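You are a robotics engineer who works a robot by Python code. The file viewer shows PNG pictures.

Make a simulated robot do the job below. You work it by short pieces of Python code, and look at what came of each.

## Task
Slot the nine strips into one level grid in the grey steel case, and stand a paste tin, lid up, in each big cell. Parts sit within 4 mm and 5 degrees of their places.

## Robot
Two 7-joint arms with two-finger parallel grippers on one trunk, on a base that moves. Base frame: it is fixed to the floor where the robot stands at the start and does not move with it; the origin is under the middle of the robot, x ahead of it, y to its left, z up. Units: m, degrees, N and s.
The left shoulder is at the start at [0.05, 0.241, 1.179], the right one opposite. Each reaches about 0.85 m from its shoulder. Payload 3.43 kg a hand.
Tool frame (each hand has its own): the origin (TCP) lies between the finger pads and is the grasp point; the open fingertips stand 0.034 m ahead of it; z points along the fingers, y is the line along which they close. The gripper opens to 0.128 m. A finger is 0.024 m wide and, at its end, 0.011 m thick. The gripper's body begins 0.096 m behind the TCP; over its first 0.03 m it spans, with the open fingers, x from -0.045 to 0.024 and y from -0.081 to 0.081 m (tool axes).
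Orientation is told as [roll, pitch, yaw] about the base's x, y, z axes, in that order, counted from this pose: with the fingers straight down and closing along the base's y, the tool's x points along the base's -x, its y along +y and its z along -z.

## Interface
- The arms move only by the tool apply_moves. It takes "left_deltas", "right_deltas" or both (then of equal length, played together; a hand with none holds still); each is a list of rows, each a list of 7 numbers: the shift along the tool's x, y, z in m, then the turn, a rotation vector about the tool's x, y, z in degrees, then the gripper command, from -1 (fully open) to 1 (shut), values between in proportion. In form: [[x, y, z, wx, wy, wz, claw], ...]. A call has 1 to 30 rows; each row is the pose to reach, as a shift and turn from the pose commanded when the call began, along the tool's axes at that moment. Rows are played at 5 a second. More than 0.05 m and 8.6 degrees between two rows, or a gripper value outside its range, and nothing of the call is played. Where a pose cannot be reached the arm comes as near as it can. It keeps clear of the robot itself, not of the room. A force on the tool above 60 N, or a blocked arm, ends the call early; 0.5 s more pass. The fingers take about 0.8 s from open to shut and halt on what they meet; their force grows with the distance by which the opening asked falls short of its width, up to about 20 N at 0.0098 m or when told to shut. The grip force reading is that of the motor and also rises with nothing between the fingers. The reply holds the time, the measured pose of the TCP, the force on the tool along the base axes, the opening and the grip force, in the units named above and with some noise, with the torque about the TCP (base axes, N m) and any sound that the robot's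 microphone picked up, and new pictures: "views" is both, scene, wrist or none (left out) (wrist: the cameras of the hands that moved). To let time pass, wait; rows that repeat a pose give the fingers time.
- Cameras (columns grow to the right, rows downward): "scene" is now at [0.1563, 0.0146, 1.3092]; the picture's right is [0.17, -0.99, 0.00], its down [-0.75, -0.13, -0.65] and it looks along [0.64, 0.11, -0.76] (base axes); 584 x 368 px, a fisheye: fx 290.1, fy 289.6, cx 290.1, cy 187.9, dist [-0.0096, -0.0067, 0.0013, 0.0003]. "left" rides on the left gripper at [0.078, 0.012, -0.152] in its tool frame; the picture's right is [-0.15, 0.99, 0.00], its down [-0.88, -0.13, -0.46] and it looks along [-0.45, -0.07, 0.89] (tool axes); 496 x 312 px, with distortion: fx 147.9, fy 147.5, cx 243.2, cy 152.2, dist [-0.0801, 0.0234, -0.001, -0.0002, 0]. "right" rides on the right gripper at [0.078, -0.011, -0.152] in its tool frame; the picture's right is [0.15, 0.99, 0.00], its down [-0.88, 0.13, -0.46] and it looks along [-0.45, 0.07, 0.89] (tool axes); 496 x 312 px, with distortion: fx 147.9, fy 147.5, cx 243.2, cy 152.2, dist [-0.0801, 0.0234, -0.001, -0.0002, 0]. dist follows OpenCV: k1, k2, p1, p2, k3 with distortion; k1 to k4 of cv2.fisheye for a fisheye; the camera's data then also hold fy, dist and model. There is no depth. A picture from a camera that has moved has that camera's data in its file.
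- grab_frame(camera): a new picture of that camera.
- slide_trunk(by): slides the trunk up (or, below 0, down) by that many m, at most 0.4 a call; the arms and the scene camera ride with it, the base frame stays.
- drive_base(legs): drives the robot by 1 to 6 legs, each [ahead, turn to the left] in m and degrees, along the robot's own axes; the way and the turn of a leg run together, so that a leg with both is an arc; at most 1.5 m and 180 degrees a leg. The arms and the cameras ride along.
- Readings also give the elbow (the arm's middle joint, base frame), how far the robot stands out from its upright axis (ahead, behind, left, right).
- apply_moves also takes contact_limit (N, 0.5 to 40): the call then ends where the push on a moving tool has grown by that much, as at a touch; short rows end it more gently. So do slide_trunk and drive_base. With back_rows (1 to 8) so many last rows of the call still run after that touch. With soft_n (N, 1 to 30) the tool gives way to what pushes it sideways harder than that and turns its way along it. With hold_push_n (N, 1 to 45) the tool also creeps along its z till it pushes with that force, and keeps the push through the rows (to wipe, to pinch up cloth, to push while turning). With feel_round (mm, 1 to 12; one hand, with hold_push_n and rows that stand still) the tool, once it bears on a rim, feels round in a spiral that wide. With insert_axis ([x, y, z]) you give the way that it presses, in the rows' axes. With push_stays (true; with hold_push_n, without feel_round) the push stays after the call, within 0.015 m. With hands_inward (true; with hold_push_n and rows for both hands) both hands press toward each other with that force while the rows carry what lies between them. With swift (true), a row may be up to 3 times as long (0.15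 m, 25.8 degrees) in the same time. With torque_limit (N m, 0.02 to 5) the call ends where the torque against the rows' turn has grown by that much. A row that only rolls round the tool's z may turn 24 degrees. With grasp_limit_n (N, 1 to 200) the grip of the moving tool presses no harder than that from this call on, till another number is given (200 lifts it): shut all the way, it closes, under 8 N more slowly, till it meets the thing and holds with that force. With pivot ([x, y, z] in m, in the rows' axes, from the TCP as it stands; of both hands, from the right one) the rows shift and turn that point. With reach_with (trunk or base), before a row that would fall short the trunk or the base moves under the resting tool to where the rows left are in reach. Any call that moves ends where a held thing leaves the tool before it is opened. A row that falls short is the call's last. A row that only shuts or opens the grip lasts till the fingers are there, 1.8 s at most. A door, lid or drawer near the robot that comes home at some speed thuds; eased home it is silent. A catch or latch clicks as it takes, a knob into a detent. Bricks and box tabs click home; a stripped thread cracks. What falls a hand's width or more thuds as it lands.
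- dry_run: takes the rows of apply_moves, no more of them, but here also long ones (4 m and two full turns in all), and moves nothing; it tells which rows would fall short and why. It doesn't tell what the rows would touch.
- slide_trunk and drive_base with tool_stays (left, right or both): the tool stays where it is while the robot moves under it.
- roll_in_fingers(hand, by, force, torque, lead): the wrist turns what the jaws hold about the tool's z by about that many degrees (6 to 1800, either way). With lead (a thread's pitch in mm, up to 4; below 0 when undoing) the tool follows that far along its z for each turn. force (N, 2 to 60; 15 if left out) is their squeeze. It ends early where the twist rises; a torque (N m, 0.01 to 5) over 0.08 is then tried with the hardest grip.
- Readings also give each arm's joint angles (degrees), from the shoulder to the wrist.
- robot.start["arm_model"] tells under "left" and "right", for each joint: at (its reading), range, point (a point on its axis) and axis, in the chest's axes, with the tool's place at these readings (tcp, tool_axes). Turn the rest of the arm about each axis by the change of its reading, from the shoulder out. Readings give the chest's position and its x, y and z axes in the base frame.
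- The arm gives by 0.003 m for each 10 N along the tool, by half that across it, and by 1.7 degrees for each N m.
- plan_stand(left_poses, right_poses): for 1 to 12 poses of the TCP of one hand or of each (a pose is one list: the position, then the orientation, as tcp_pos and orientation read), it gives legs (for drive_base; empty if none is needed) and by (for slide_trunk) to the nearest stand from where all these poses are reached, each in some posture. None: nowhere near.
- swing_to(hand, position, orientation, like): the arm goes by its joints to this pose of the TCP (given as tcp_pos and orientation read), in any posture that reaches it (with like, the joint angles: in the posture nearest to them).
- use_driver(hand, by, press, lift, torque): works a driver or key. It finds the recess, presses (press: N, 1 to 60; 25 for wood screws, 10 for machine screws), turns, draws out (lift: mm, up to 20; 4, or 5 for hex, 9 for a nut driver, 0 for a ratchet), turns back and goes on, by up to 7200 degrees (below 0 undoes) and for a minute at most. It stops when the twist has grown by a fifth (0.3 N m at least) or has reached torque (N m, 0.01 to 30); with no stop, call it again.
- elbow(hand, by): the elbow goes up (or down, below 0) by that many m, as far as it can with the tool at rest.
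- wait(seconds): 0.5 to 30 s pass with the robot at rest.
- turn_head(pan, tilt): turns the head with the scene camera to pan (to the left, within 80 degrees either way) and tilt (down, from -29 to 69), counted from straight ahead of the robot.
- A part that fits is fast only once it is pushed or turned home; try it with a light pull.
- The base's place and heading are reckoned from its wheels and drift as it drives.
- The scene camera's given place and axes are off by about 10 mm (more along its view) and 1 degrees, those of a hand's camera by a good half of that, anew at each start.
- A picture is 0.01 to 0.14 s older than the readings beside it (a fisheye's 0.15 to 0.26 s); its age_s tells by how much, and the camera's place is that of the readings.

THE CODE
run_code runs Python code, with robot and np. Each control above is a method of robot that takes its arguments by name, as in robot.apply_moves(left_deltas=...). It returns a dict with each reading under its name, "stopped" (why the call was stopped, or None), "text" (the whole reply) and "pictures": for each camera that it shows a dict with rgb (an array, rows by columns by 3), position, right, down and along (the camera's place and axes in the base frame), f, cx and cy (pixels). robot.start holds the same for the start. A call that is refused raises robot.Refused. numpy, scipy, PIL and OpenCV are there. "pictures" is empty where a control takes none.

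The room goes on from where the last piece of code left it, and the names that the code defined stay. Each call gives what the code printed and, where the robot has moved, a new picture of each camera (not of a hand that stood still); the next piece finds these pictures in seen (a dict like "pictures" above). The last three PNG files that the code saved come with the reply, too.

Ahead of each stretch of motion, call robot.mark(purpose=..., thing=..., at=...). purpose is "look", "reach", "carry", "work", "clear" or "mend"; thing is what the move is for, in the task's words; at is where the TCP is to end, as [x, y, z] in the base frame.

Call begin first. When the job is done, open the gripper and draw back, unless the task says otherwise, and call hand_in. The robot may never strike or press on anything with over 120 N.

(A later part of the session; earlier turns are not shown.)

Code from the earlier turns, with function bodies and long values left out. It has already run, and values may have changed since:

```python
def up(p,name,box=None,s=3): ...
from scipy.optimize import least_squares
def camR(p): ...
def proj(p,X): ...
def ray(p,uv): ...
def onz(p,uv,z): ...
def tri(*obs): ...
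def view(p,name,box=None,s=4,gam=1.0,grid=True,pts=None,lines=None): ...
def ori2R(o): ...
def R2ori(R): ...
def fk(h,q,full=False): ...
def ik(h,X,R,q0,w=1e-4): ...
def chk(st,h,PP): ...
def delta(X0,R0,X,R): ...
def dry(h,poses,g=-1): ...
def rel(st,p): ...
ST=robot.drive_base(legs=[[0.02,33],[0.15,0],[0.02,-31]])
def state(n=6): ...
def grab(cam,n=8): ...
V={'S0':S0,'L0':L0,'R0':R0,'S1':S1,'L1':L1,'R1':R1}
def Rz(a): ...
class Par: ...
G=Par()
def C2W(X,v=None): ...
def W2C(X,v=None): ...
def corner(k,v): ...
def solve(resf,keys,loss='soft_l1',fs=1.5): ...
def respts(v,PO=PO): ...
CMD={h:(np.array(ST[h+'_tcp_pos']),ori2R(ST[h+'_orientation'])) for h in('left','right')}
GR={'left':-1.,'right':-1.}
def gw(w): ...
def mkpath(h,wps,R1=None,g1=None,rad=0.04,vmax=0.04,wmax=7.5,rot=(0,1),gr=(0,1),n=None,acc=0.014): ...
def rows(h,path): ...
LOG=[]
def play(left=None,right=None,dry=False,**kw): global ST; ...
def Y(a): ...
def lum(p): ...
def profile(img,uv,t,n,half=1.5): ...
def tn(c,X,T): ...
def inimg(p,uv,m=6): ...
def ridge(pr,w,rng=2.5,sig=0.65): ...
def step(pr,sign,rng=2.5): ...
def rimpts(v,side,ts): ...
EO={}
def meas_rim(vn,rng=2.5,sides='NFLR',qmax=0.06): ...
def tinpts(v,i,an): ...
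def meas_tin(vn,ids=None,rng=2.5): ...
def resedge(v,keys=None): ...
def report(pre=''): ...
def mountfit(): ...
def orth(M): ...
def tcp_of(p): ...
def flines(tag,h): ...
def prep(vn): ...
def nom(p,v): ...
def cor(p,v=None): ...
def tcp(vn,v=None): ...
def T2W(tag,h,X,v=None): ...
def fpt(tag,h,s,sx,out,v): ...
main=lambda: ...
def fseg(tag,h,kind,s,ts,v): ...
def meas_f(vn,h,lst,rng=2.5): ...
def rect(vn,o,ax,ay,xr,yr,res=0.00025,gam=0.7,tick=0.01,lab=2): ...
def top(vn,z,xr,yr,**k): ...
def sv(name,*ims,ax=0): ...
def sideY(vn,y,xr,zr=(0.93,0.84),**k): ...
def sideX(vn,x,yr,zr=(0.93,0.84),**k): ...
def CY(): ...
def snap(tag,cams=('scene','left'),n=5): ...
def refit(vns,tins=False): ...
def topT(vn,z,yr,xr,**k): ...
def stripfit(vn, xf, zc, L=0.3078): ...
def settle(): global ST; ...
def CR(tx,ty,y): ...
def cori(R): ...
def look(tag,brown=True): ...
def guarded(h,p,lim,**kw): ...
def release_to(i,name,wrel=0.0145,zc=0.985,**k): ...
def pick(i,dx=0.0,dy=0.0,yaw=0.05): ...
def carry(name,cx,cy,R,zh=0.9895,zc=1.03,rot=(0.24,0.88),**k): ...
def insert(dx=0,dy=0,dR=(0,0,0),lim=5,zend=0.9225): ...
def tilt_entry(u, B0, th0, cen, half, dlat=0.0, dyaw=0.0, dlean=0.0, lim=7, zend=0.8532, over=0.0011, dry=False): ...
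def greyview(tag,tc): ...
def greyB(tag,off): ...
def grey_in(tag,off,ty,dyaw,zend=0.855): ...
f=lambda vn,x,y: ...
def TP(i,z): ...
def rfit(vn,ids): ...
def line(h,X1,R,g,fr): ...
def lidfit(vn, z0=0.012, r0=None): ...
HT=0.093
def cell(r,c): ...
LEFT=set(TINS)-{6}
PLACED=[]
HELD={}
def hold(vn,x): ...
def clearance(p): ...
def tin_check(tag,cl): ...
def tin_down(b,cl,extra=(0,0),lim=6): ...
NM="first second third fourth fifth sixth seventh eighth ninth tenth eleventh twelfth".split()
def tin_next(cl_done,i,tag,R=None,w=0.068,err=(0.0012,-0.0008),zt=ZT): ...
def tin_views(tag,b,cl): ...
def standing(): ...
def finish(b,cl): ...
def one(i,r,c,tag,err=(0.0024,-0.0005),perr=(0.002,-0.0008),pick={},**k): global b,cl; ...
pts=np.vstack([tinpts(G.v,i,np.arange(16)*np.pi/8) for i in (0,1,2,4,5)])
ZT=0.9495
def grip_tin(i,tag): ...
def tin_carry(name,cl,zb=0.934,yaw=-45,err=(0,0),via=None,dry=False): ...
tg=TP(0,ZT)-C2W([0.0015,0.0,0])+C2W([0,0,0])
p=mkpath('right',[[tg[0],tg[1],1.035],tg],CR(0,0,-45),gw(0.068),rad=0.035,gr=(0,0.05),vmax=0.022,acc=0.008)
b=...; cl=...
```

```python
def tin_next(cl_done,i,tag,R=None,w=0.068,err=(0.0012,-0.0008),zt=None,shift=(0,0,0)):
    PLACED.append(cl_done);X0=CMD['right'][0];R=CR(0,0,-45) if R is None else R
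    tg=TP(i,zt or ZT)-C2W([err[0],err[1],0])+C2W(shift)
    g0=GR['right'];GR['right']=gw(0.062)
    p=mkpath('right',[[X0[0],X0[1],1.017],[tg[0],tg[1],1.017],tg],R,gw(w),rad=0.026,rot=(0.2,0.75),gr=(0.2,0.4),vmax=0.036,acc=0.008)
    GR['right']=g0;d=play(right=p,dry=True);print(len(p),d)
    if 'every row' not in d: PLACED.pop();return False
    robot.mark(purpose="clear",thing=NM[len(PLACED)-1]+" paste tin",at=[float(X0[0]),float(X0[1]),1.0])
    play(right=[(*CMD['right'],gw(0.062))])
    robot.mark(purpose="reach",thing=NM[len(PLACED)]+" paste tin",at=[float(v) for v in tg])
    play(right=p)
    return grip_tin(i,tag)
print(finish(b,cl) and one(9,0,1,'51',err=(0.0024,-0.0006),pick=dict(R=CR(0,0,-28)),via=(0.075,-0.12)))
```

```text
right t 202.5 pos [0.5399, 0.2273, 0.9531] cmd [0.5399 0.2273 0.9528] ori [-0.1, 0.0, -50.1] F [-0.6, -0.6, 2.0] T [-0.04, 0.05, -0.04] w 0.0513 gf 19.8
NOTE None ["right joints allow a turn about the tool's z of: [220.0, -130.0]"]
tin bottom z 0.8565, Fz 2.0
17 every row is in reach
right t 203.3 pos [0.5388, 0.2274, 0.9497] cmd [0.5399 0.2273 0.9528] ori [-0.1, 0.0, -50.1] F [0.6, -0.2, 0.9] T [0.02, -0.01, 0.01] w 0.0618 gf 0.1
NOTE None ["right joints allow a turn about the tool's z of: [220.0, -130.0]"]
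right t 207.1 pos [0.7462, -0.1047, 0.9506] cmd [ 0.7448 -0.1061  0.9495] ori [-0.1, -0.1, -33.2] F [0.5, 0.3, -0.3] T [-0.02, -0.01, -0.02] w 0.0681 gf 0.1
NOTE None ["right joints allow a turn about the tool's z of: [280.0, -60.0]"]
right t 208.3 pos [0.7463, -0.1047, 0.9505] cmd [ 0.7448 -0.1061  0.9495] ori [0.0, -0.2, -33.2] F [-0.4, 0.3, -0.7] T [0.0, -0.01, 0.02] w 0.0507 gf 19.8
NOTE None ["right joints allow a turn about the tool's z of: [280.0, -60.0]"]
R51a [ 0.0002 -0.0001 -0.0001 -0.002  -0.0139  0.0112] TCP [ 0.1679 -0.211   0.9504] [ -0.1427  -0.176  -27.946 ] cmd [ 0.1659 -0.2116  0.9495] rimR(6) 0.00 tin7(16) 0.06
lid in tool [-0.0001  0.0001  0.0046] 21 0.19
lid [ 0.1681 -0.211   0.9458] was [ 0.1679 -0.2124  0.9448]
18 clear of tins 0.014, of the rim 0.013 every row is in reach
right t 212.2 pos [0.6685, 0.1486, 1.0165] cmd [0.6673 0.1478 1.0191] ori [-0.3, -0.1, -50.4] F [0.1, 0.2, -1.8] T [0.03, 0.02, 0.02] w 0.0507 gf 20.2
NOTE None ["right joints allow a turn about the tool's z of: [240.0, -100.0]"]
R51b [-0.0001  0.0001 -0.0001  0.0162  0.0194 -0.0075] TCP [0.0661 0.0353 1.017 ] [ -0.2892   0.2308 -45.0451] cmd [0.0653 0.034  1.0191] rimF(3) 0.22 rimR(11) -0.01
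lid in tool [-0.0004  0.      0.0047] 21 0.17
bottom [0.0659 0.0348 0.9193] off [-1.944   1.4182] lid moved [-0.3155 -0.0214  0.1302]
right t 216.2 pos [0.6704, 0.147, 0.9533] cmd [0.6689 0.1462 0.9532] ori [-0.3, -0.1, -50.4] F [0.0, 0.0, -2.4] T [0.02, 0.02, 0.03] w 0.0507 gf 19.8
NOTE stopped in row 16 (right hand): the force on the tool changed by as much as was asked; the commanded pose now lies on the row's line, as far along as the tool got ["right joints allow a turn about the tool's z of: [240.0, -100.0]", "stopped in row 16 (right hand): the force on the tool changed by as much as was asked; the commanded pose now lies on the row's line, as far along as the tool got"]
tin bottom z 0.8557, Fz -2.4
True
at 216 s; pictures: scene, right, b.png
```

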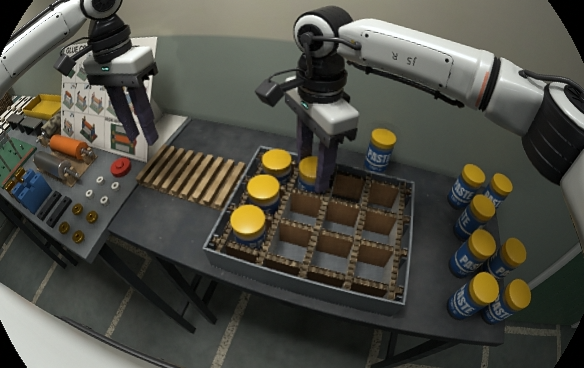

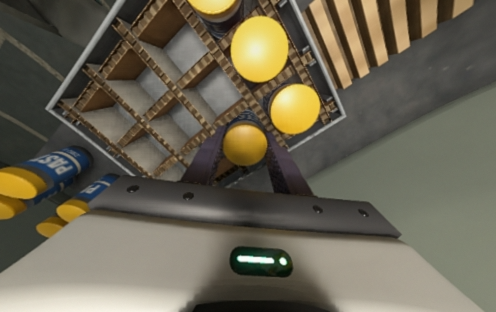

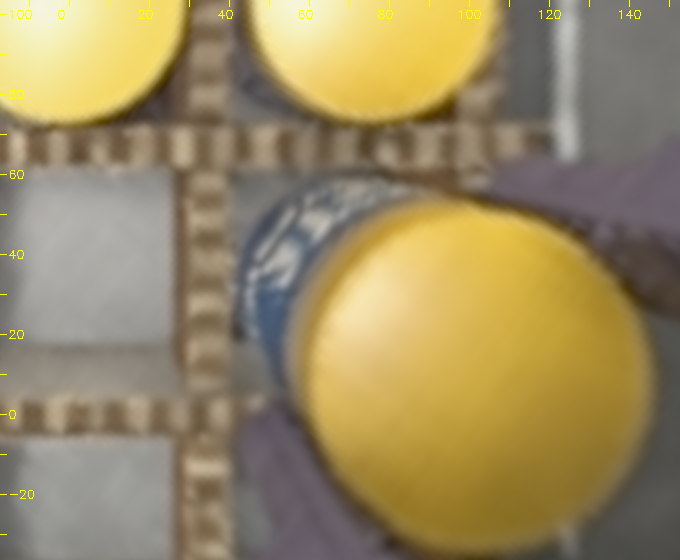

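```python
def one(i,r,c,tag,perr=(0.0015,0.0),pick={},**k):
    global cl,b
    if not tin_next(cl,i,tag+'a',err=perr,**pick): return False
    e=W2C(tcp('R'+tag+'a')[0])-W2C(CMD['right'][0]);err=(0.8*e[0],0.8*e[1]+0.0003)
    cl=cell(r,c)
    if not tin_carry(NM[len(PLACED)]+" paste tin",cl,err=err,**k): return False
    b=tin_check(tag+'b',cl);tin_views(tag+'b',b,cl)
    return finish(b,cl)
print(one(4,1,1,'52') and one(1,2,1,'53'))
```

```text
15 every row is in reach
right t 217.0 pos [0.6705, 0.147, 0.9534] cmd [0.6689 0.1462 0.9533] ori [-0.3, -0.1, -50.4] F [0.3, -0.1, -0.7] T [0.0, 0.0, -0.02] w 0.0615 gf 0.1
NOTE None ["right joints allow a turn about the tool's z of: [240.0, -100.0]"]
right t 220.4 pos [0.5708, -0.1646, 0.9506] cmd [ 0.5706 -0.1662  0.9495] ori [0.0, -0.1, -50.3] F [0.2, 0.6, 0.5] T [0.01, -0.01, 0.01] w 0.0676 gf 0.1
NOTE None ["right joints allow a turn about the tool's z of: [240.0, -100.0]"]
right t 221.5 pos [0.5706, -0.1647, 0.9506] cmd [ 0.5706 -0.1662  0.9495] ori [0.0, -0.2, -50.2] F [-0.4, -0.3, 0.1] T [0.01, -0.01, 0.02] w 0.0515 gf 20.2
NOTE None ["right joints allow a turn about the tool's z of: [240.0, -100.0]"]
R52a [-0.0002 -0.0004  0.0006 -0.0456  0.0345 -0.0195] TCP [-0.0015 -0.2864  0.9516] [ -0.2121  -0.0991 -44.9108] cmd [-0.002  -0.2876  0.9495] rimR(20) 0.01 tin1(16) 0.09 tin2(16) 0.06
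lid in tool [-0.0013 -0.0001  0.0065] 21 0.07
lid [-0.0006 -0.2874  0.9451] was [-0.0005 -0.2876  0.9448]
19 clear of tins 0.015, of the rim 0.014 every row is in reach
right t 225.6 pos [0.6018, 0.1533, 1.0216] cmd [0.601  0.1531 1.021 ] ori [0.0, -0.1, -50.3] F [0.8, 0.0, -2.8] T [-0.03, -0.01, 0.01] w 0.0515 gf 19.6
NOTE None ["right joints allow a turn about the tool's z of: [230.0, -120.0]"]
R52b [ 0.0001  0.0002  0.0004  0.0129 -0.0284  0.014 ] TCP [-0.0011  0.034   1.022 ] [ -0.1644  -0.0495 -44.9642] cmd [-0.0013  0.0332  1.021 ] rimF(4) -0.09 rimL(6) -0.21 rimR(10) 0.10
lid in tool [-0.0014  0.0001  0.0066] 21 0.18
bottom [-0.0001  0.0332  0.9224] off [-0.12  -0.222] lid moved [-0.0651  0.1534  0.128 ]
right t 229.2 pos [0.6006, 0.1535, 0.9553] cmd [0.6009 0.1533 0.9522] ori [0.1, -0.2, -50.3] F [0.8, 0.0, 2.9] T [0.03, 0.03, 0.03] w 0.0515 gf 19.7
NOTE None ["right joints allow a turn about the tool's z of: [240.0, -120.0]"]
tin bottom z 0.8558, Fz 2.9
15 every row is in reach
right t 230.3 pos [0.6008, 0.1536, 0.9555] cmd [0.6009 0.1533 0.9522] ori [0.0, -0.1, -50.2] F [-0.1, -0.1, -0.1] T [0.04, 0.02, -0.02] w 0.0624 gf 0.0
NOTE None ["right joints allow a turn about the tool's z of: [240.0, -120.0]"]
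right t 233.7 pos [0.488, -0.1577, 0.9515] cmd [ 0.4871 -0.158   0.9495] ori [-0.3, 0.1, -50.2] F [-0.3, -0.3, 0.2] T [-0.04, -0.02, 0.0] w 0.0677 gf 0.0
NOTE None ["right joints allow a turn about the tool's z of: [230.0, -110.0]"]
right t 235.1 pos [0.4881, -0.1575, 0.9517] cmd [ 0.4871 -0.158   0.9495] ori [-0.3, 0.1, -50.2] F [0.0, -0.2, 0.3] T [0.01, 0.06, -0.02] w 0.0514 gf 20.2
NOTE None ["right joints allow a turn about the tool's z of: [230.0, -110.0]"]
R53a [-0.     -0.0005 -0.0002 -0.0555  0.0279 -0.0488] TCP [-0.0842 -0.2874  0.9516] [ -0.2211   0.3058 -44.9602] cmd [-0.0859 -0.2871  0.9495] rimR(24) 0.05
lid in tool [ 0.0002 -0.0002  0.0061] 21 0.07
lid [-0.0845 -0.2875  0.9455] was [-0.0844 -0.2871  0.9448]
19 clear of tins 0.014, of the rim 0.014 every row is in reach
right t 239.4 pos [0.5341, 0.1611, 1.0225] cmd [0.5336 0.1596 1.0206] ori [-0.3, 0.1, -50.2] F [-0.4, -0.4, -2.6] T [0.02, -0.01, 0.02] w 0.0514 gf 20.0
NOTE None ["right joints allow a turn about the tool's z of: [240.0, -130.0]"]
R53b [ 0.0003  0.0002 -0.0002  0.0465 -0.025   0.0126] TCP [-0.0684  0.035   1.0223] [ -0.1261   0.2848 -44.8931] cmd [-0.0689  0.0334  1.0206] rimN(23) -0.01 rimF(3) 0.07 rimL(5) 0.02 rimR(7) -0.14
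lid in tool [ 0.0001 -0.0002  0.006 ] 20 0.07
bottom [-0.0686  0.0351  0.9233] off [-0.8239  1.6568] lid moved [-0.0246  0.0218 -0.1299]
right t 243.5 pos [0.5341, 0.1602, 0.9551] cmd [0.5341 0.1579 0.9508] ori [-0.3, 0.0, -50.2] F [0.4, 0.8, -1.7] T [-0.03, -0.03, -0.01] w 0.0514 gf 19.9
NOTE stopped in row 17 (right hand): the force on the tool changed by as much as was asked; the commanded pose now lies on the row's line, as far along as the tool got ["right joints allow a turn about the tool's z of: [210.0, -130.0]", "stopped in row 17 (right hand): the force on the tool changed by as much as was asked; the commanded pose now lies on the row's line, as far along as the tool got"]
tin bottom z 0.8560, Fz -1.7
True
at 244 s; pictures: scene, right, b.png
```

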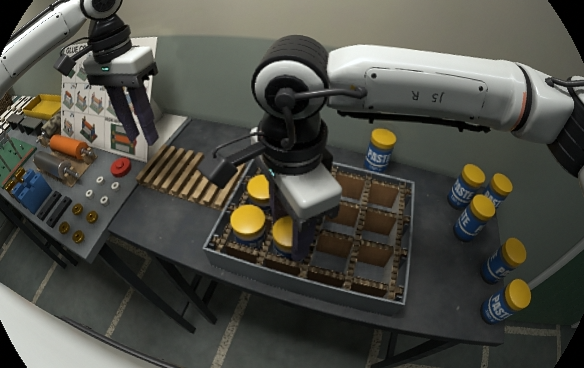

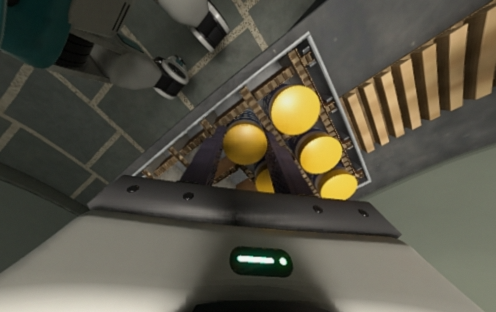

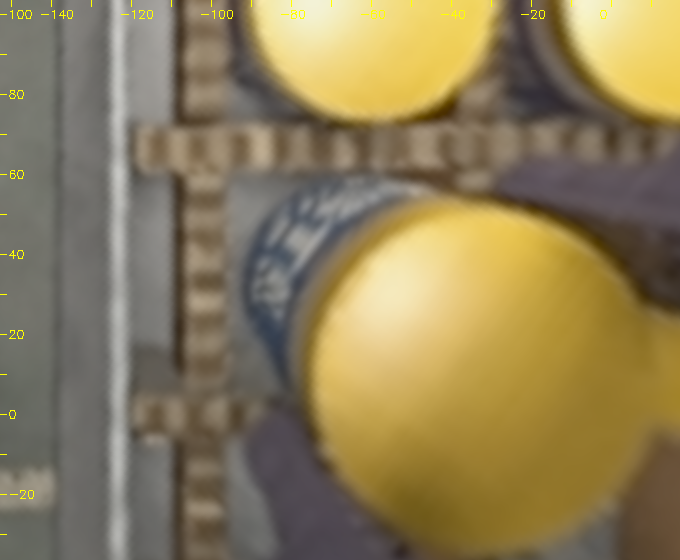

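```python
print(one(7,0,2,'54') and one(5,1,2,'55'))
```

```text
16 every row is in reach
right t 244.2 pos [0.5341, 0.1602, 0.9552] cmd [0.5341 0.1579 0.9551] ori [-0.3, 0.1, -50.2] F [0.2, -0.4, 0.1] T [0.02, -0.01, -0.01] w 0.0614 gf 0.0
NOTE None ["right joints allow a turn about the tool's z of: [210.0, -130.0]"]
right t 247.8 pos [0.6549, -0.1854, 0.9517] cmd [ 0.6545 -0.1856  0.9495] ori [-0.3, 0.0, -50.0] F [-1.1, -0.4, -0.5] T [-0.01, -0.01, 0.0] w 0.0683 gf 0.0
NOTE None ["right joints allow a turn about the tool's z of: [260.0, -80.0]"]
right t 249.0 pos [0.655, -0.1853, 0.9517] cmd [ 0.6545 -0.1856  0.9495] ori [-0.3, 0.0, -50.1] F [0.2, 0.7, 0.0] T [-0.04, -0.01, 0.0] w 0.0516 gf 19.9
NOTE None ["right joints allow a turn about the tool's z of: [260.0, -80.0]"]
R54a [-0.      0.      0.0002 -0.0016  0.0041 -0.0003] TCP [ 0.0843 -0.2986  0.9522] [ -0.297    0.2194 -44.8319] cmd [ 0.0833 -0.2991  0.9495] rimR(10) -0.02 tin5(16) 0.03
lid in tool [-0.0005 -0.0002  0.0069] 21 0.13
lid [ 0.0844 -0.2992  0.9453] was [ 0.0848 -0.2991  0.9448]
17 clear of tins 0.015, of the rim 0.014 every row is in reach
right t 252.8 pos [0.6632, 0.0798, 1.0211] cmd [0.6626 0.0794 1.0214] ori [-0.3, 0.0, -50.2] F [-0.6, -0.4, -1.1] T [-0.02, 0.02, 0.0] w 0.0516 gf 20.1
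NOTE None ["right joints allow a turn about the tool's z of: [240.0, -100.0]"]
R54b [0. 0. 0. 0. 0. 0.] TCP [ 0.0677 -0.0332  1.022 ] [ -0.2102   0.2012 -44.8189] cmd [ 0.0669 -0.0345  1.0214] 
lid in tool [-0.0007 -0.0002  0.0072] 21 0.1
bottom [ 0.068  -0.0336  0.9218] off [0.2147 0.7776] lid moved [-0.1626  0.0697  0.299 ]
right t 256.9 pos [0.6633, 0.079, 0.956] cmd [0.6621 0.0787 0.9532] ori [-0.3, -0.1, -50.1] F [0.1, -0.1, 0.0] T [0.01, -0.01, 0.05] w 0.0516 gf 20.7
NOTE stopped in row 16 (right hand): the force on the tool changed by as much as was asked; the commanded pose now lies on the row's line, as far along as the tool got ["right joints allow a turn about the tool's z of: [250.0, -110.0]", "stopped in row 16 (right hand): the force on the tool changed by as much as was asked; the commanded pose now lies on the row's line, as far along as the tool got"]
tin bottom z 0.8561, Fz 0.0
15 every row is in reach
right t 257.6 pos [0.6633, 0.079, 0.956] cmd [0.6621 0.0787 0.956 ] ori [-0.3, -0.1, -50.1] F [-0.1, -0.6, 1.0] T [0.01, 0.03, -0.01] w 0.0629 gf 0.0
NOTE None ["right joints allow a turn about the tool's z of: [250.0, -110.0]"]
right t 261.1 pos [0.5635, -0.2387, 0.9514] cmd [ 0.5631 -0.2419  0.9495] ori [-0.5, -0.2, -50.2] F [0.9, 0.2, 0.0] T [-0.01, 0.03, 0.0] w 0.0674 gf 0.2
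NOTE None ["right joints allow a turn about the tool's z of: [250.0, -80.0]"]
right t 262.2 pos [0.563, -0.2392, 0.9511] cmd [ 0.5631 -0.2419  0.9495] ori [-0.2, -0.2, -50.2] F [-0.6, -1.2, -0.3] T [0.04, -0.01, -0.02] w 0.0513 gf 20.3
NOTE None ["right joints allow a turn about the tool's z of: [250.0, -80.0]"]
R55a [ 0.0004 -0.0004 -0.     -0.0453 -0.0083 -0.0127] TCP [-0.0014 -0.362   0.9508] [ -0.4328  -0.0059 -44.8739] cmd [-0.0025 -0.3636  0.9495] rimR(14) -0.01 tin2(16) 0.02
lid in tool [-0.0015 -0.      0.0059] 21 0.06
lid [-0.0004 -0.3631  0.9449] was [-0.001  -0.3636  0.9448]
19 clear of tins 0.016, of the rim 0.014 every row is in reach
right t 266.3 pos [0.5941, 0.0862, 1.0199] cmd [0.5941 0.0854 1.0204] ori [-0.4, -0.1, -50.1] F [0.9, 0.9, -2.4] T [-0.01, 0.02, -0.02] w 0.051 gf 19.4
NOTE None ["right joints allow a turn about the tool's z of: [250.0, -120.0]"]
R55b [ 0.0001 -0.0001  0.0001 -0.0184 -0.0251 -0.0208] TCP [-0.0009 -0.0335  1.02  ] [ -0.4179   0.1383 -44.7846] cmd [-0.0018 -0.0349  1.0204] rimF(13) -0.00 rimR(4) 0.12
lid in tool [-0.0013 -0.      0.0068] 21 0.1
bottom [-0.0002 -0.0344  0.9203] off [-0.2231 -0.006 ] lid moved [0.1596 0.0368 0.8525]
right t 269.6 pos [0.5959, 0.0866, 0.9555] cmd [0.5942 0.0854 0.9537] ori [-0.4, -0.2, -50.1] F [-1.4, -1.0, 2.1] T [-0.02, -0.04, 0.01] w 0.051 gf 19.8
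NOTE None ["right joints allow a turn about the tool's z of: [220.0, -120.0]"]
tin bottom z 0.8566, Fz 2.1
True
at 270 s; pictures: scene, right, b.png
```

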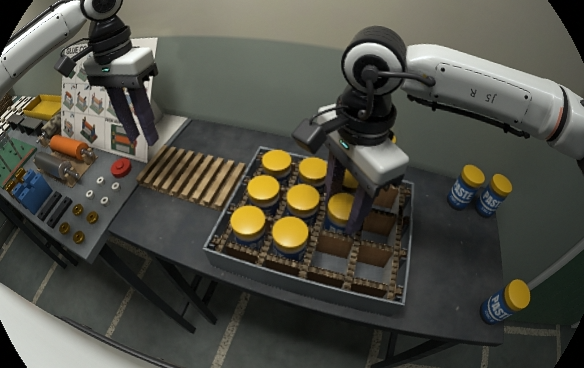

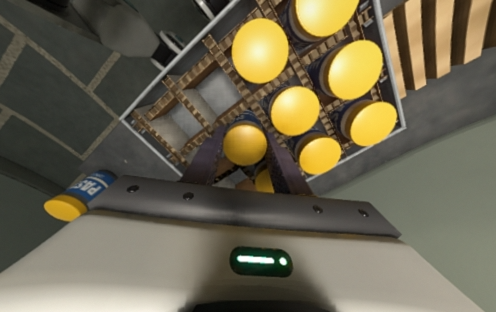

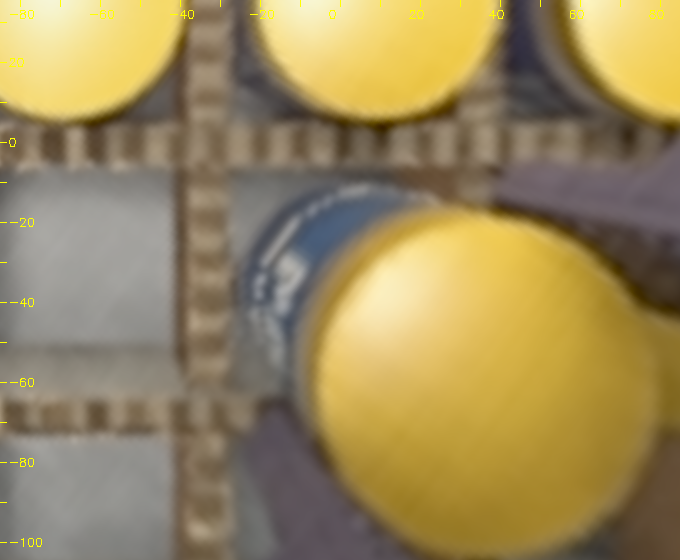

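```python
print(one(2,2,2,'56',perr=(0.001,0.001)) and one(10,2,3,'57',perr=(0.0015,0.0007),pick=dict(R=CR(0,0,-28),w=0.066)))
```

```text
16 every row is in reach
right t 270.8 pos [0.5961, 0.0866, 0.9557] cmd [0.5942 0.0854 0.9537] ori [-0.4, -0.2, -50.1] F [-0.3, 0.0, 0.4] T [0.0, 0.02, -0.02] w 0.062 gf 0.0
NOTE None ["right joints allow a turn about the tool's z of: [220.0, -120.0]"]
right t 274.4 pos [0.4809, -0.2335, 0.95] cmd [ 0.48   -0.2347  0.9495] ori [-0.3, -0.1, -50.1] F [0.1, -0.2, 0.3] T [-0.02, -0.01, 0.03] w 0.0671 gf 0.1
NOTE None ["right joints allow a turn about the tool's z of: [250.0, -90.0]"]
right t 275.5 pos [0.4806, -0.2344, 0.9506] cmd [ 0.48   -0.2347  0.9495] ori [-0.3, -0.2, -50.1] F [-0.3, 0.1, 0.1] T [-0.02, -0.02, 0.03] w 0.0516 gf 19.9
NOTE None ["right joints allow a turn about the tool's z of: [250.0, -90.0]"]
R56a [ 0.      0.      0.      0.0035  0.0159 -0.0184] TCP [-0.0846 -0.3639  0.9506] [ -0.3144   0.0782 -44.818 ] cmd [-0.0859 -0.3641  0.9495] rimR(22) -0.00
lid in tool [ 0.0005 -0.0001  0.0055] 21 0.06
lid [-0.085  -0.3636  0.9451] was [-0.0849 -0.3631  0.9448]
19 clear of tins 0.015, of the rim 0.014 every row is in reach
right t 279.5 pos [0.5288, 0.0926, 1.0207] cmd [0.5278 0.0913 1.02  ] ori [-0.2, -0.1, -50.1] F [-0.2, -0.8, -2.2] T [-0.03, -0.03, 0.0] w 0.0516 gf 19.3
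NOTE None ["right joints allow a turn about the tool's z of: [260.0, -130.0]"]
R56b [ 0.0001 -0.0001 -0.     -0.0275  0.0054  0.0056] TCP [-0.0676 -0.0343  1.0208] [ -0.2929   0.0383 -44.7451] cmd [-0.0684 -0.0351  1.02  ] rimN(21) 0.01 rimF(4) 0.07 rimR(6) 0.12
lid in tool [ 0.0003 -0.0001  0.0057] 21 0.1
bottom [-0.0678 -0.0341  0.922 ] off [-0.0119  0.3126] lid moved [-0.2194  0.0281  0.2267]
right t 283.5 pos [0.5264, 0.0909, 0.9541] cmd [0.5276 0.091  0.9515] ori [-0.3, -0.1, -50.1] F [-0.2, 0.5, -2.5] T [0.03, 0.03, 0.02] w 0.0516 gf 20.2
NOTE stopped in row 16 (right hand): the force on the tool changed by as much as was asked; the commanded pose now lies on the row's line, as far along as the tool got ["right joints allow a turn about the tool's z of: [210.0, -130.0]", "stopped in row 16 (right hand): the force on the tool changed by as much as was asked; the commanded pose now lies on the row's line, as far along as the tool got"]
tin bottom z 0.8556, Fz -2.5
16 every row is in reach
right t 284.2 pos [0.5265, 0.091, 0.9541] cmd [0.5276 0.091  0.9541] ori [-0.3, -0.1, -50.1] F [0.0, 0.2, -1.3] T [0.02, 0.04, 0.03] w 0.0624 gf 0.0
NOTE None ["right joints allow a turn about the tool's z of: [210.0, -130.0]"]
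right t 287.8 pos [0.7395, -0.1807, 0.9485] cmd [ 0.7377 -0.1832  0.9495] ori [-0.3, 0.2, -33.2] F [0.4, 0.2, 0.3] T [0.0, -0.03, 0.03] w 0.0661 gf 0.0
NOTE None ["right joints allow a turn about the tool's z of: [280.0, -50.0]"]
right t 288.8 pos [0.7395, -0.1809, 0.9485] cmd [ 0.7377 -0.1832  0.9495] ori [-0.3, 0.2, -33.2] F [-0.3, 0.5, 0.1] T [0.06, 0.02, 0.0] w 0.0507 gf 20.7
NOTE None ["right joints allow a turn about the tool's z of: [280.0, -50.0]"]
R57a [-0.     -0.0001 -0.     -0.0096  0.0007  0.0003] TCP [ 0.1671 -0.2867  0.9493] [ -0.1775   0.2302 -27.88  ] cmd [ 0.166  -0.289   0.9495] rimR(5) -0.02
lid in tool [-0.0009 -0.0001  0.0041] 21 0.1
lid [ 0.1679 -0.2872  0.9452] was [ 0.1675 -0.2883  0.9448]
18 clear of tins 0.017, of the rim 0.014 every row is in reach
right t 291.5 pos [0.6414, -0.0914, 1.03] cmd [0.5206 0.0231 1.0186] ori [-0.1, -0.5, -40.6] F [-0.6, -0.1, 0.4] T [-0.02, -0.02, 0.03] w 0.0001 gf 12.6
NOTE stopped in row 12 (right hand): the held thing left the tool; the commanded pose is now the measured one ["right joints allow a turn about the tool's z of: [270.0, -90.0]", 'stopped in row 12 (right hand): the held thing left the tool; the commanded pose is now the measured one']
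False
at 292 s; pictures: scene, right, b.png
```

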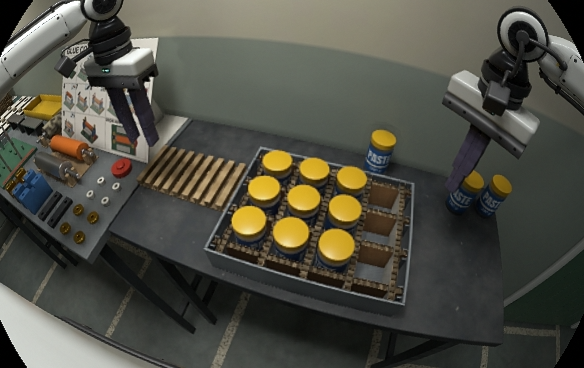

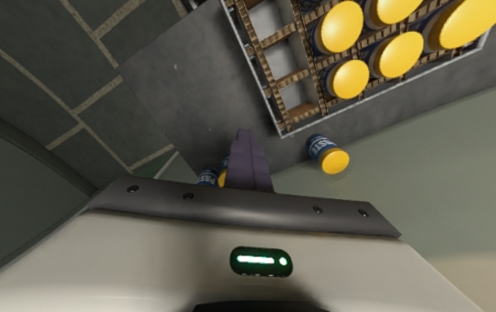

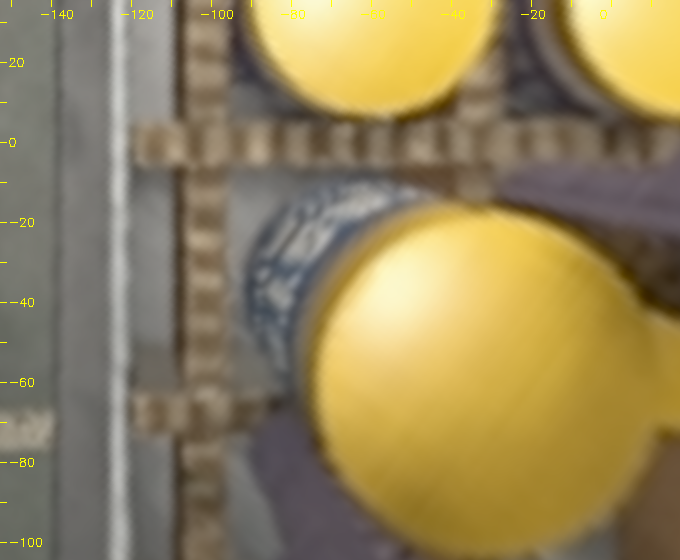

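```python
print([l for l in ST['text'].split('\n') if 'sound' in l or 'thud' in l])
snap('58',('scene','right','left'));refit(['S58']);rfit('R58',[12])
pts=np.vstack([tinpts(G.v,i,np.arange(16)*np.pi/8) for i in (10,11,12)])
view(cor(V['S58']),'a.png',(430,150,530,230),12,0.7,pts=pts)
view(cor(V['R58']),'b.png',(180,130,280,200),12,0.7,pts=pts)
view(cor(V['S1']),'c.png',(430,150,530,230),12,0.7,pts=pts)
```

```text
[]
S58 [-0.0003  0.0003  0.0001  0.06    0.0016  0.0618] rimN(24) 0.11 rimF(11) -0.19 rimL(5) -0.12 rimR(14) -0.07
R58 [-0.      0.0001 -0.0001  0.0146  0.012  -0.0261] TCP [ 0.0617 -0.2067  1.0302] [ -0.386   -0.3319 -35.3139] cmd [ 0.0616 -0.2065  1.03  ] rimR(7) -0.09 tin12(16) -0.02
at 292 s; pictures: a.png, b.png, c.png
```

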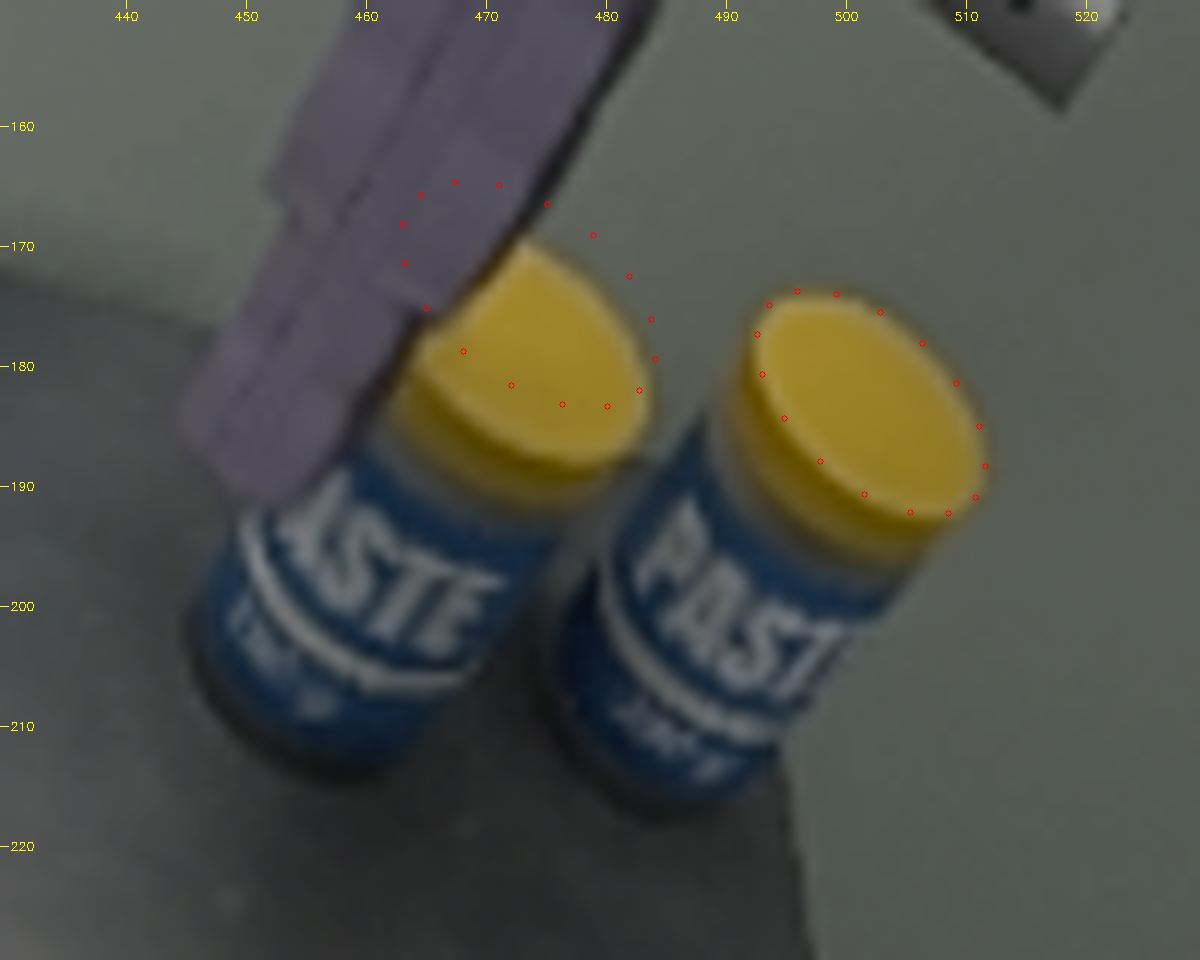

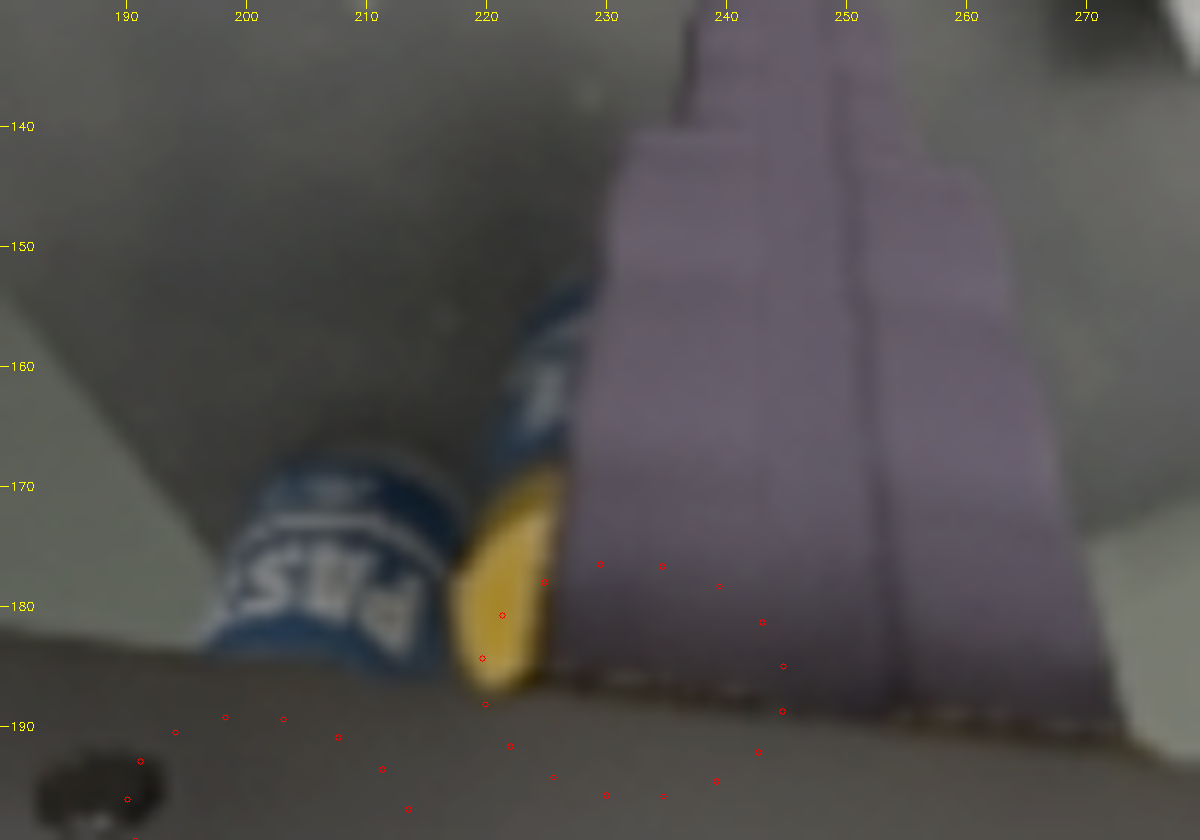

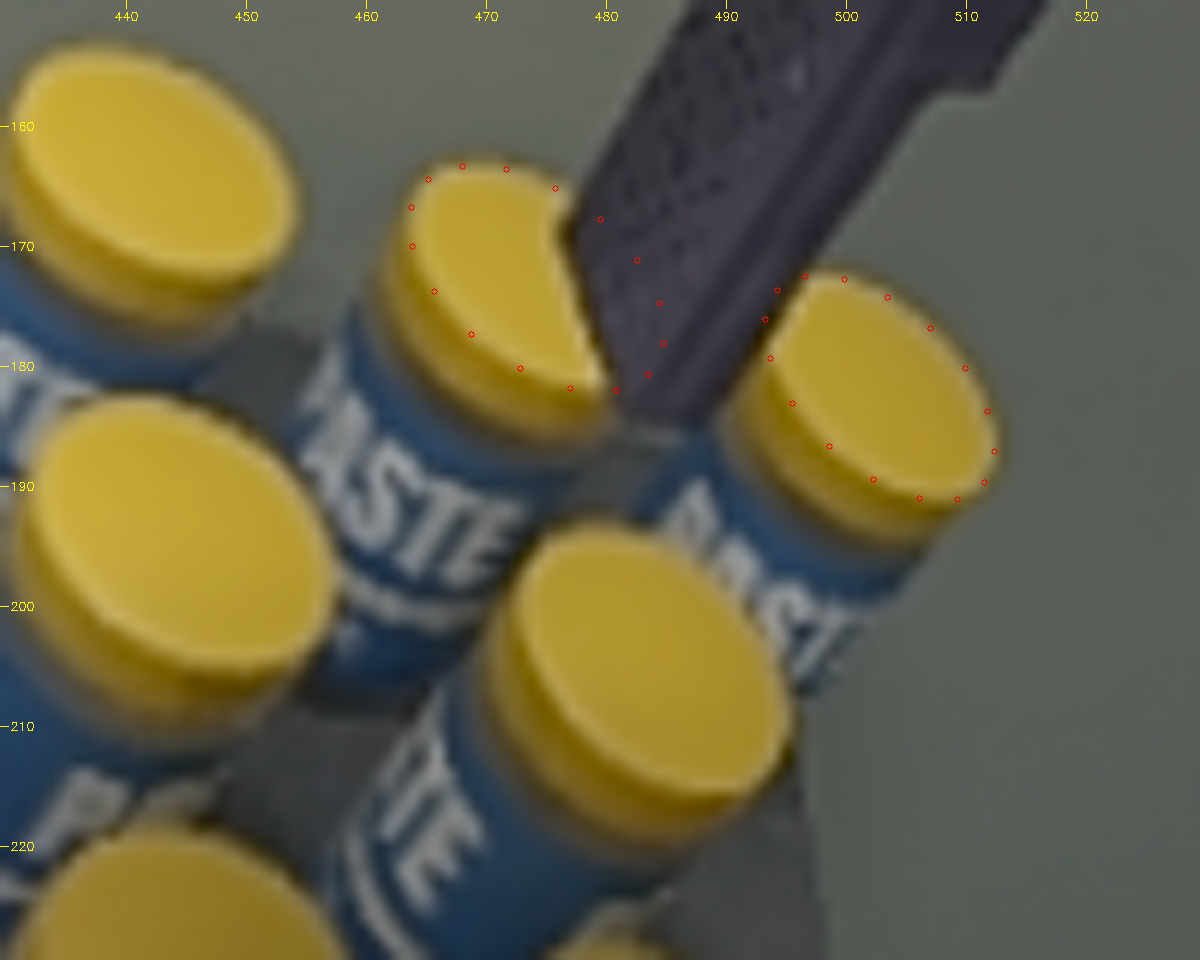

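```python
P=onz(cor(V['S58']),[(473.5,169.7),(479,173.8),(482.5,179),(483.5,183),(481,187.3),(477,188),(471,186),(466,181.5)],0.9448)[:,:2]
s=least_squares(lambda c:np.linalg.norm(P-c,axis=1)-0.0266,P.mean(0));print(W2C(np.r_[s.x,0]),s.fun);G.v['t10']=s.x;LEFT.add(10)
tg=TP(10,1.0)-C2W([0.001,0.0015,0])+C2W([0,0,0])
robot.mark(purpose="mend",thing="tenth paste tin",at=[float(tg[0]),float(tg[1]),ZT])
play(right=mkpath('right',[tg+[0,0,0.022],tg],CR(0,0,-35),gw(0.068),rad=0.02,gr=(0,0.05),vmax=0.026,acc=0.008))
snap('59',('scene','right'));t,R=rfit('R59',[11,12])
for it in range(3):
    meas_tin('R59',[10],rng=4);solve(lambda v:resedge(v,[('R59','tin10')]),['t10'],fs=1.)
print(W2C(TP(10,0)),np.round(resedge(G.v,[('R59','tin10')])*.7,2))
view(cor(V['R59']),'a.png',(170,90,320,200),8,0.7,pts=np.vstack([tinpts(G.v,i,np.arange(16)*np.pi/8) for i in (10,11)]))
```

```text
[ 0.1541 -0.2841  0.    ] [ 0.0003 -0.0004 -0.0007 -0.0001  0.0002  0.0003  0.0002 -0.0012]
right t 293.5 pos [0.7251, -0.1793, 0.9993] cmd [ 0.7253 -0.1786  1.    ] ori [-0.1, 0.0, -40.6] F [0.3, 0.4, 0.2] T [0.02, 0.0, 0.02] w 0.0685 gf 0.1
NOTE None ["right joints allow a turn about the tool's z of: [280.0, -60.0]"]
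R59 [ 0.0001  0.0005  0.0003  0.084  -0.0204 -0.0051] TCP [ 0.1526 -0.2853  0.9999] [ -0.016    0.0958 -35.3065] cmd [ 0.1531 -0.2856  1.    ] rimR(8) -0.09 tin12(16) 0.02
[ 0.1544 -0.2845  0.    ] [ 0.03  0.01  0.1   0.03  0.03 -0.25  0.1   0.13 -0.13  0.01  0.14  0.01 -0.06 -0.02  0.   -0.04]
at 294 s; pictures: scene, right, a.png
```

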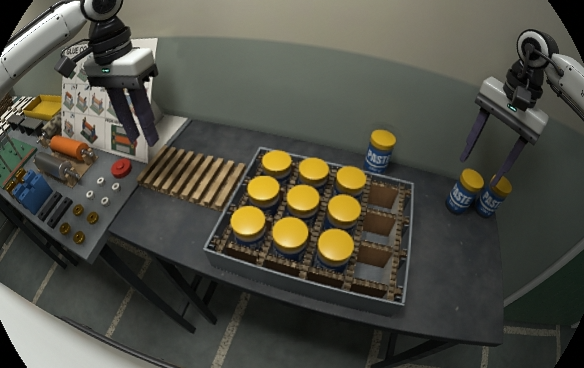

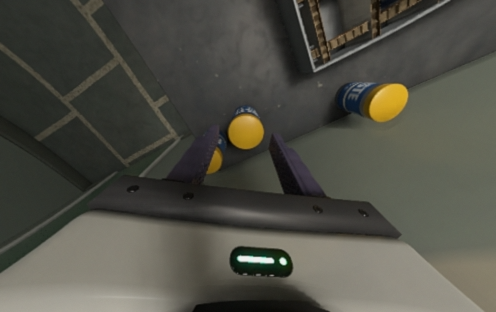

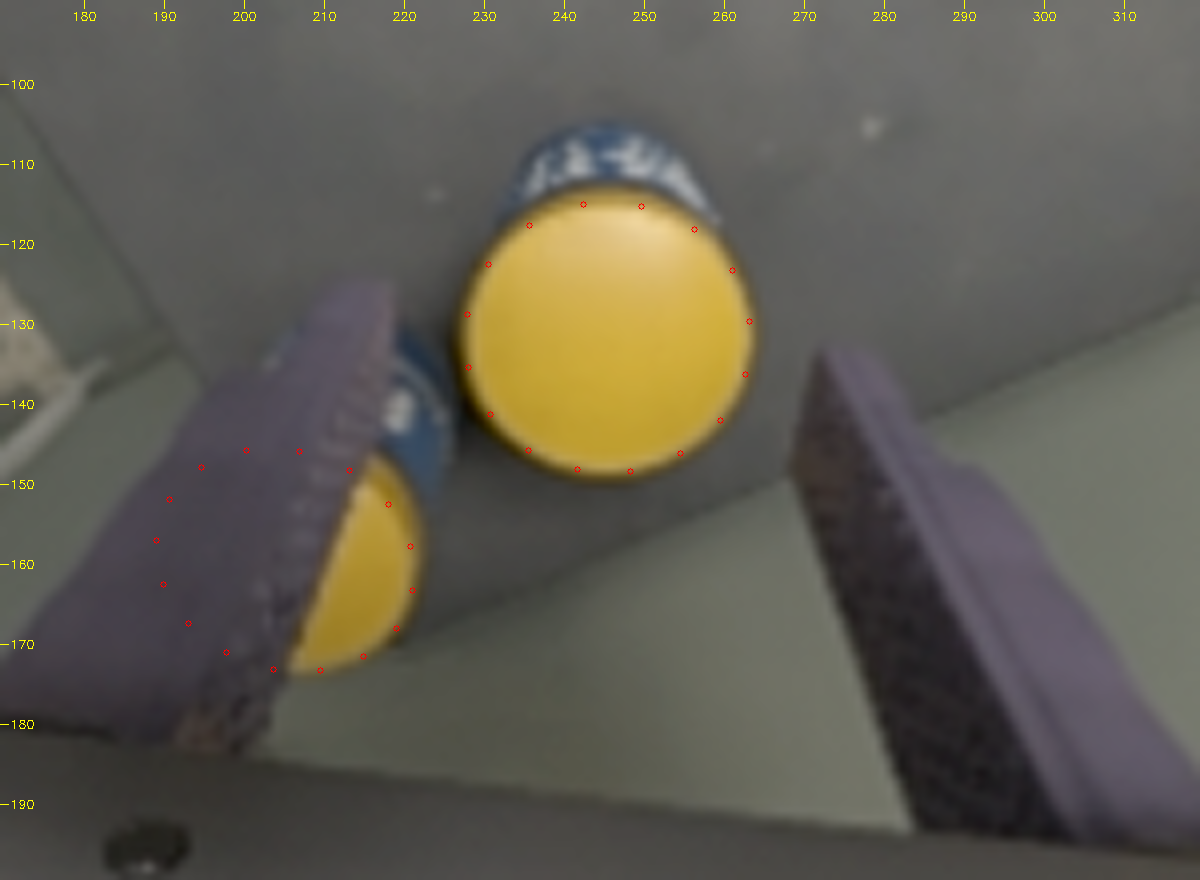

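```python
view(V['R59'],'a.png',s=2,grid=False,pts=tinpts(G.v,10,np.arange(16)*np.pi/8))
view(V['S59'],'b.png',s=2,grid=False)
print(W2C(tcp('R59')[0]),W2C(CMD['right'][0]),W2C(TP(10,ZT)),ST['right_joint_angles'] if 'right_joint_angles' in ST else [k for k in ST])
for s in LOG[-8:]: print(s['time'],s['right_tcp_pos'],s['right_force'],s['right_gripper_width'],s['right_grip_force'],s['stopped'])
```

```text
[ 0.1526 -0.2853  0.9999] [ 0.1531 -0.2856  1.    ] [ 0.1544 -0.2845  0.9495] ['stopped', 'text', 'time', 'left_tcp_pos', 'left_orientation', 'left_force', 'left_wrist_torque', 'left_gripper_width', 'left_grip_force', 'left_joint angles', 'left_elbow', 'right_tcp_pos', 'right_orientation', 'right_force', 'right_wrist_torque', 'right_gripper_width', 'right_grip_force', 'right_joint angles', 'right_elbow', "right joints allow a turn about the tool's z of", 'trunk travel left (down, up)', 'robot x, y, heading', 'stands out', 'chest position', 'chest axes', 'head pan, tilt', 'pictures']
275.5 [0.4806, -0.2344, 0.9506] [-0.3, 0.1, 0.1] 0.0516 19.9 None
279.5 [0.5288, 0.0926, 1.0207] [-0.2, -0.8, -2.2] 0.0516 19.3 None
283.5 [0.5264, 0.0909, 0.9541] [-0.2, 0.5, -2.5] 0.0516 20.2 stopped in row 16 (right hand): the force on the tool changed by as much as was asked; the commanded pose now lies on the row's line, as far along as the tool got
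284.2 [0.5265, 0.091, 0.9541] [0.0, 0.2, -1.3] 0.0624 0.0 None
287.8 [0.7395, -0.1807, 0.9485] [0.4, 0.2, 0.3] 0.0661 0.0 None
288.8 [0.7395, -0.1809, 0.9485] [-0.3, 0.5, 0.1] 0.0507 20.7 None
291.5 [0.6414, -0.0914, 1.03] [-0.6, -0.1, 0.4] 0.0001 12.6 stopped in row 12 (right hand): the held thing left the tool; the commanded pose is now the measured one
293.5 [0.7251, -0.1793, 0.9993] [0.3, 0.4, 0.2] 0.0685 0.1 None
at 294 s; pictures: a.png, b.png
```

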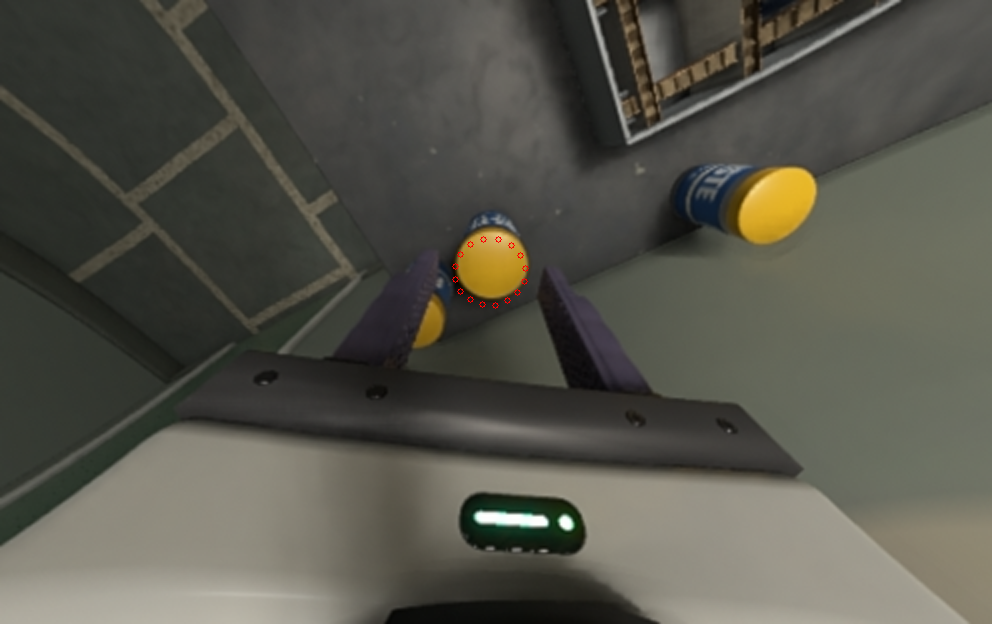

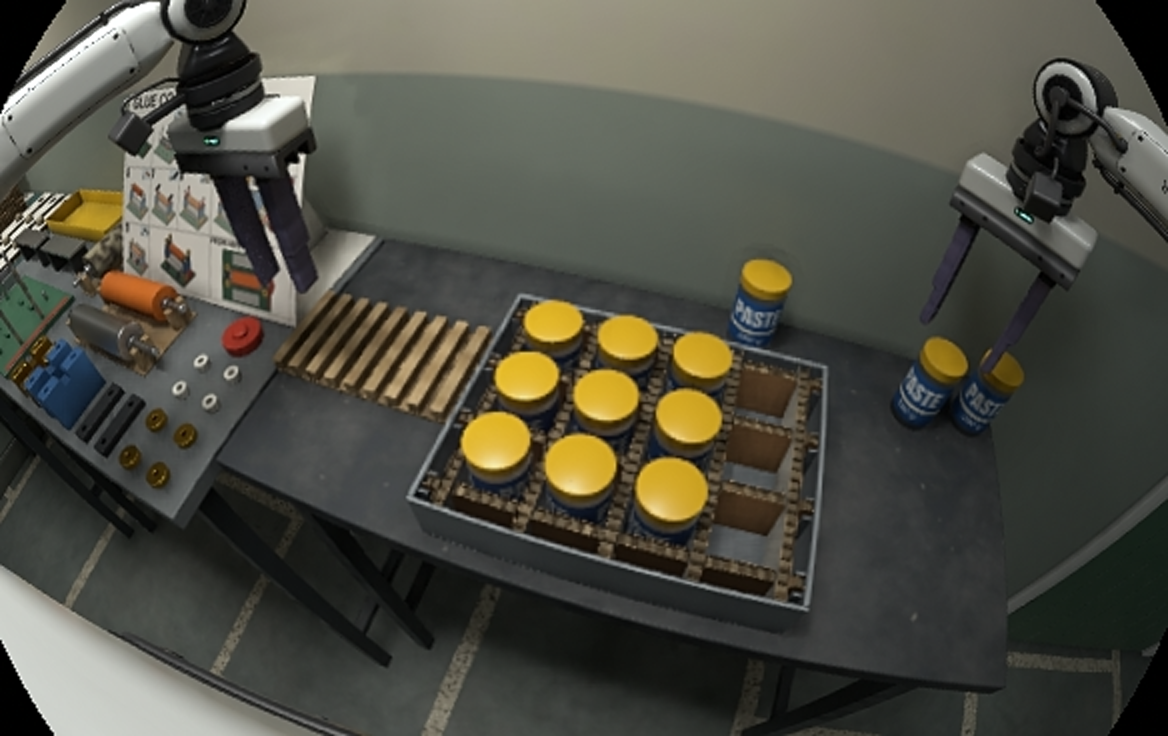

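```python
tg=TP(10,ZT)-C2W([-0.0005,0.0003,0])+C2W([0,0,0])
tg=C2W([0.1544+0.0003,-0.2845-0.0002,ZT])
p=mkpath('right',[tg],vmax=0.02,acc=0.006);print(len(p),play(right=p,dry=True))
robot.mark(purpose="mend",thing="tenth paste tin",at=[float(v) for v in tg])
play(right=p)
ok=grip_tin(10,'60');print(ok)
view(V['R60'],'a.png',box=(170,90,330,230),s=6,grid=False)
```

```text
5 every row is in reach
right t 294.8 pos [0.7273, -0.1792, 0.9495] cmd [ 0.7269 -0.1778  0.9495] ori [-0.1, 0.0, -40.6] F [-0.4, 0.2, -0.2] T [0.02, 0.03, -0.04] w 0.0685 gf 0.1
NOTE None ["right joints allow a turn about the tool's z of: [270.0, -60.0]"]
right t 296.1 pos [0.7274, -0.1791, 0.9495] cmd [ 0.7269 -0.1778  0.9495] ori [-0.1, 0.0, -40.7] F [0.0, 0.8, -0.2] T [-0.01, 0.02, -0.01] w 0.0509 gf 20.4
NOTE None ["right joints allow a turn about the tool's z of: [270.0, -60.0]"]
R60 [ 0.      0.0005  0.0002  0.058  -0.0057  0.0006] TCP [ 0.1545 -0.2845  0.9499] [ -0.0499   0.0647 -35.3539] cmd [ 0.1547 -0.2847  0.9495] rimR(6) -0.13
lid in tool [0.0004 0.0001 0.0031] 21 0.25
lid [ 0.1542 -0.2842  0.9468] was [ 0.1544 -0.2845  0.9448]
True
at 296 s; pictures: scene, right, a.png
```

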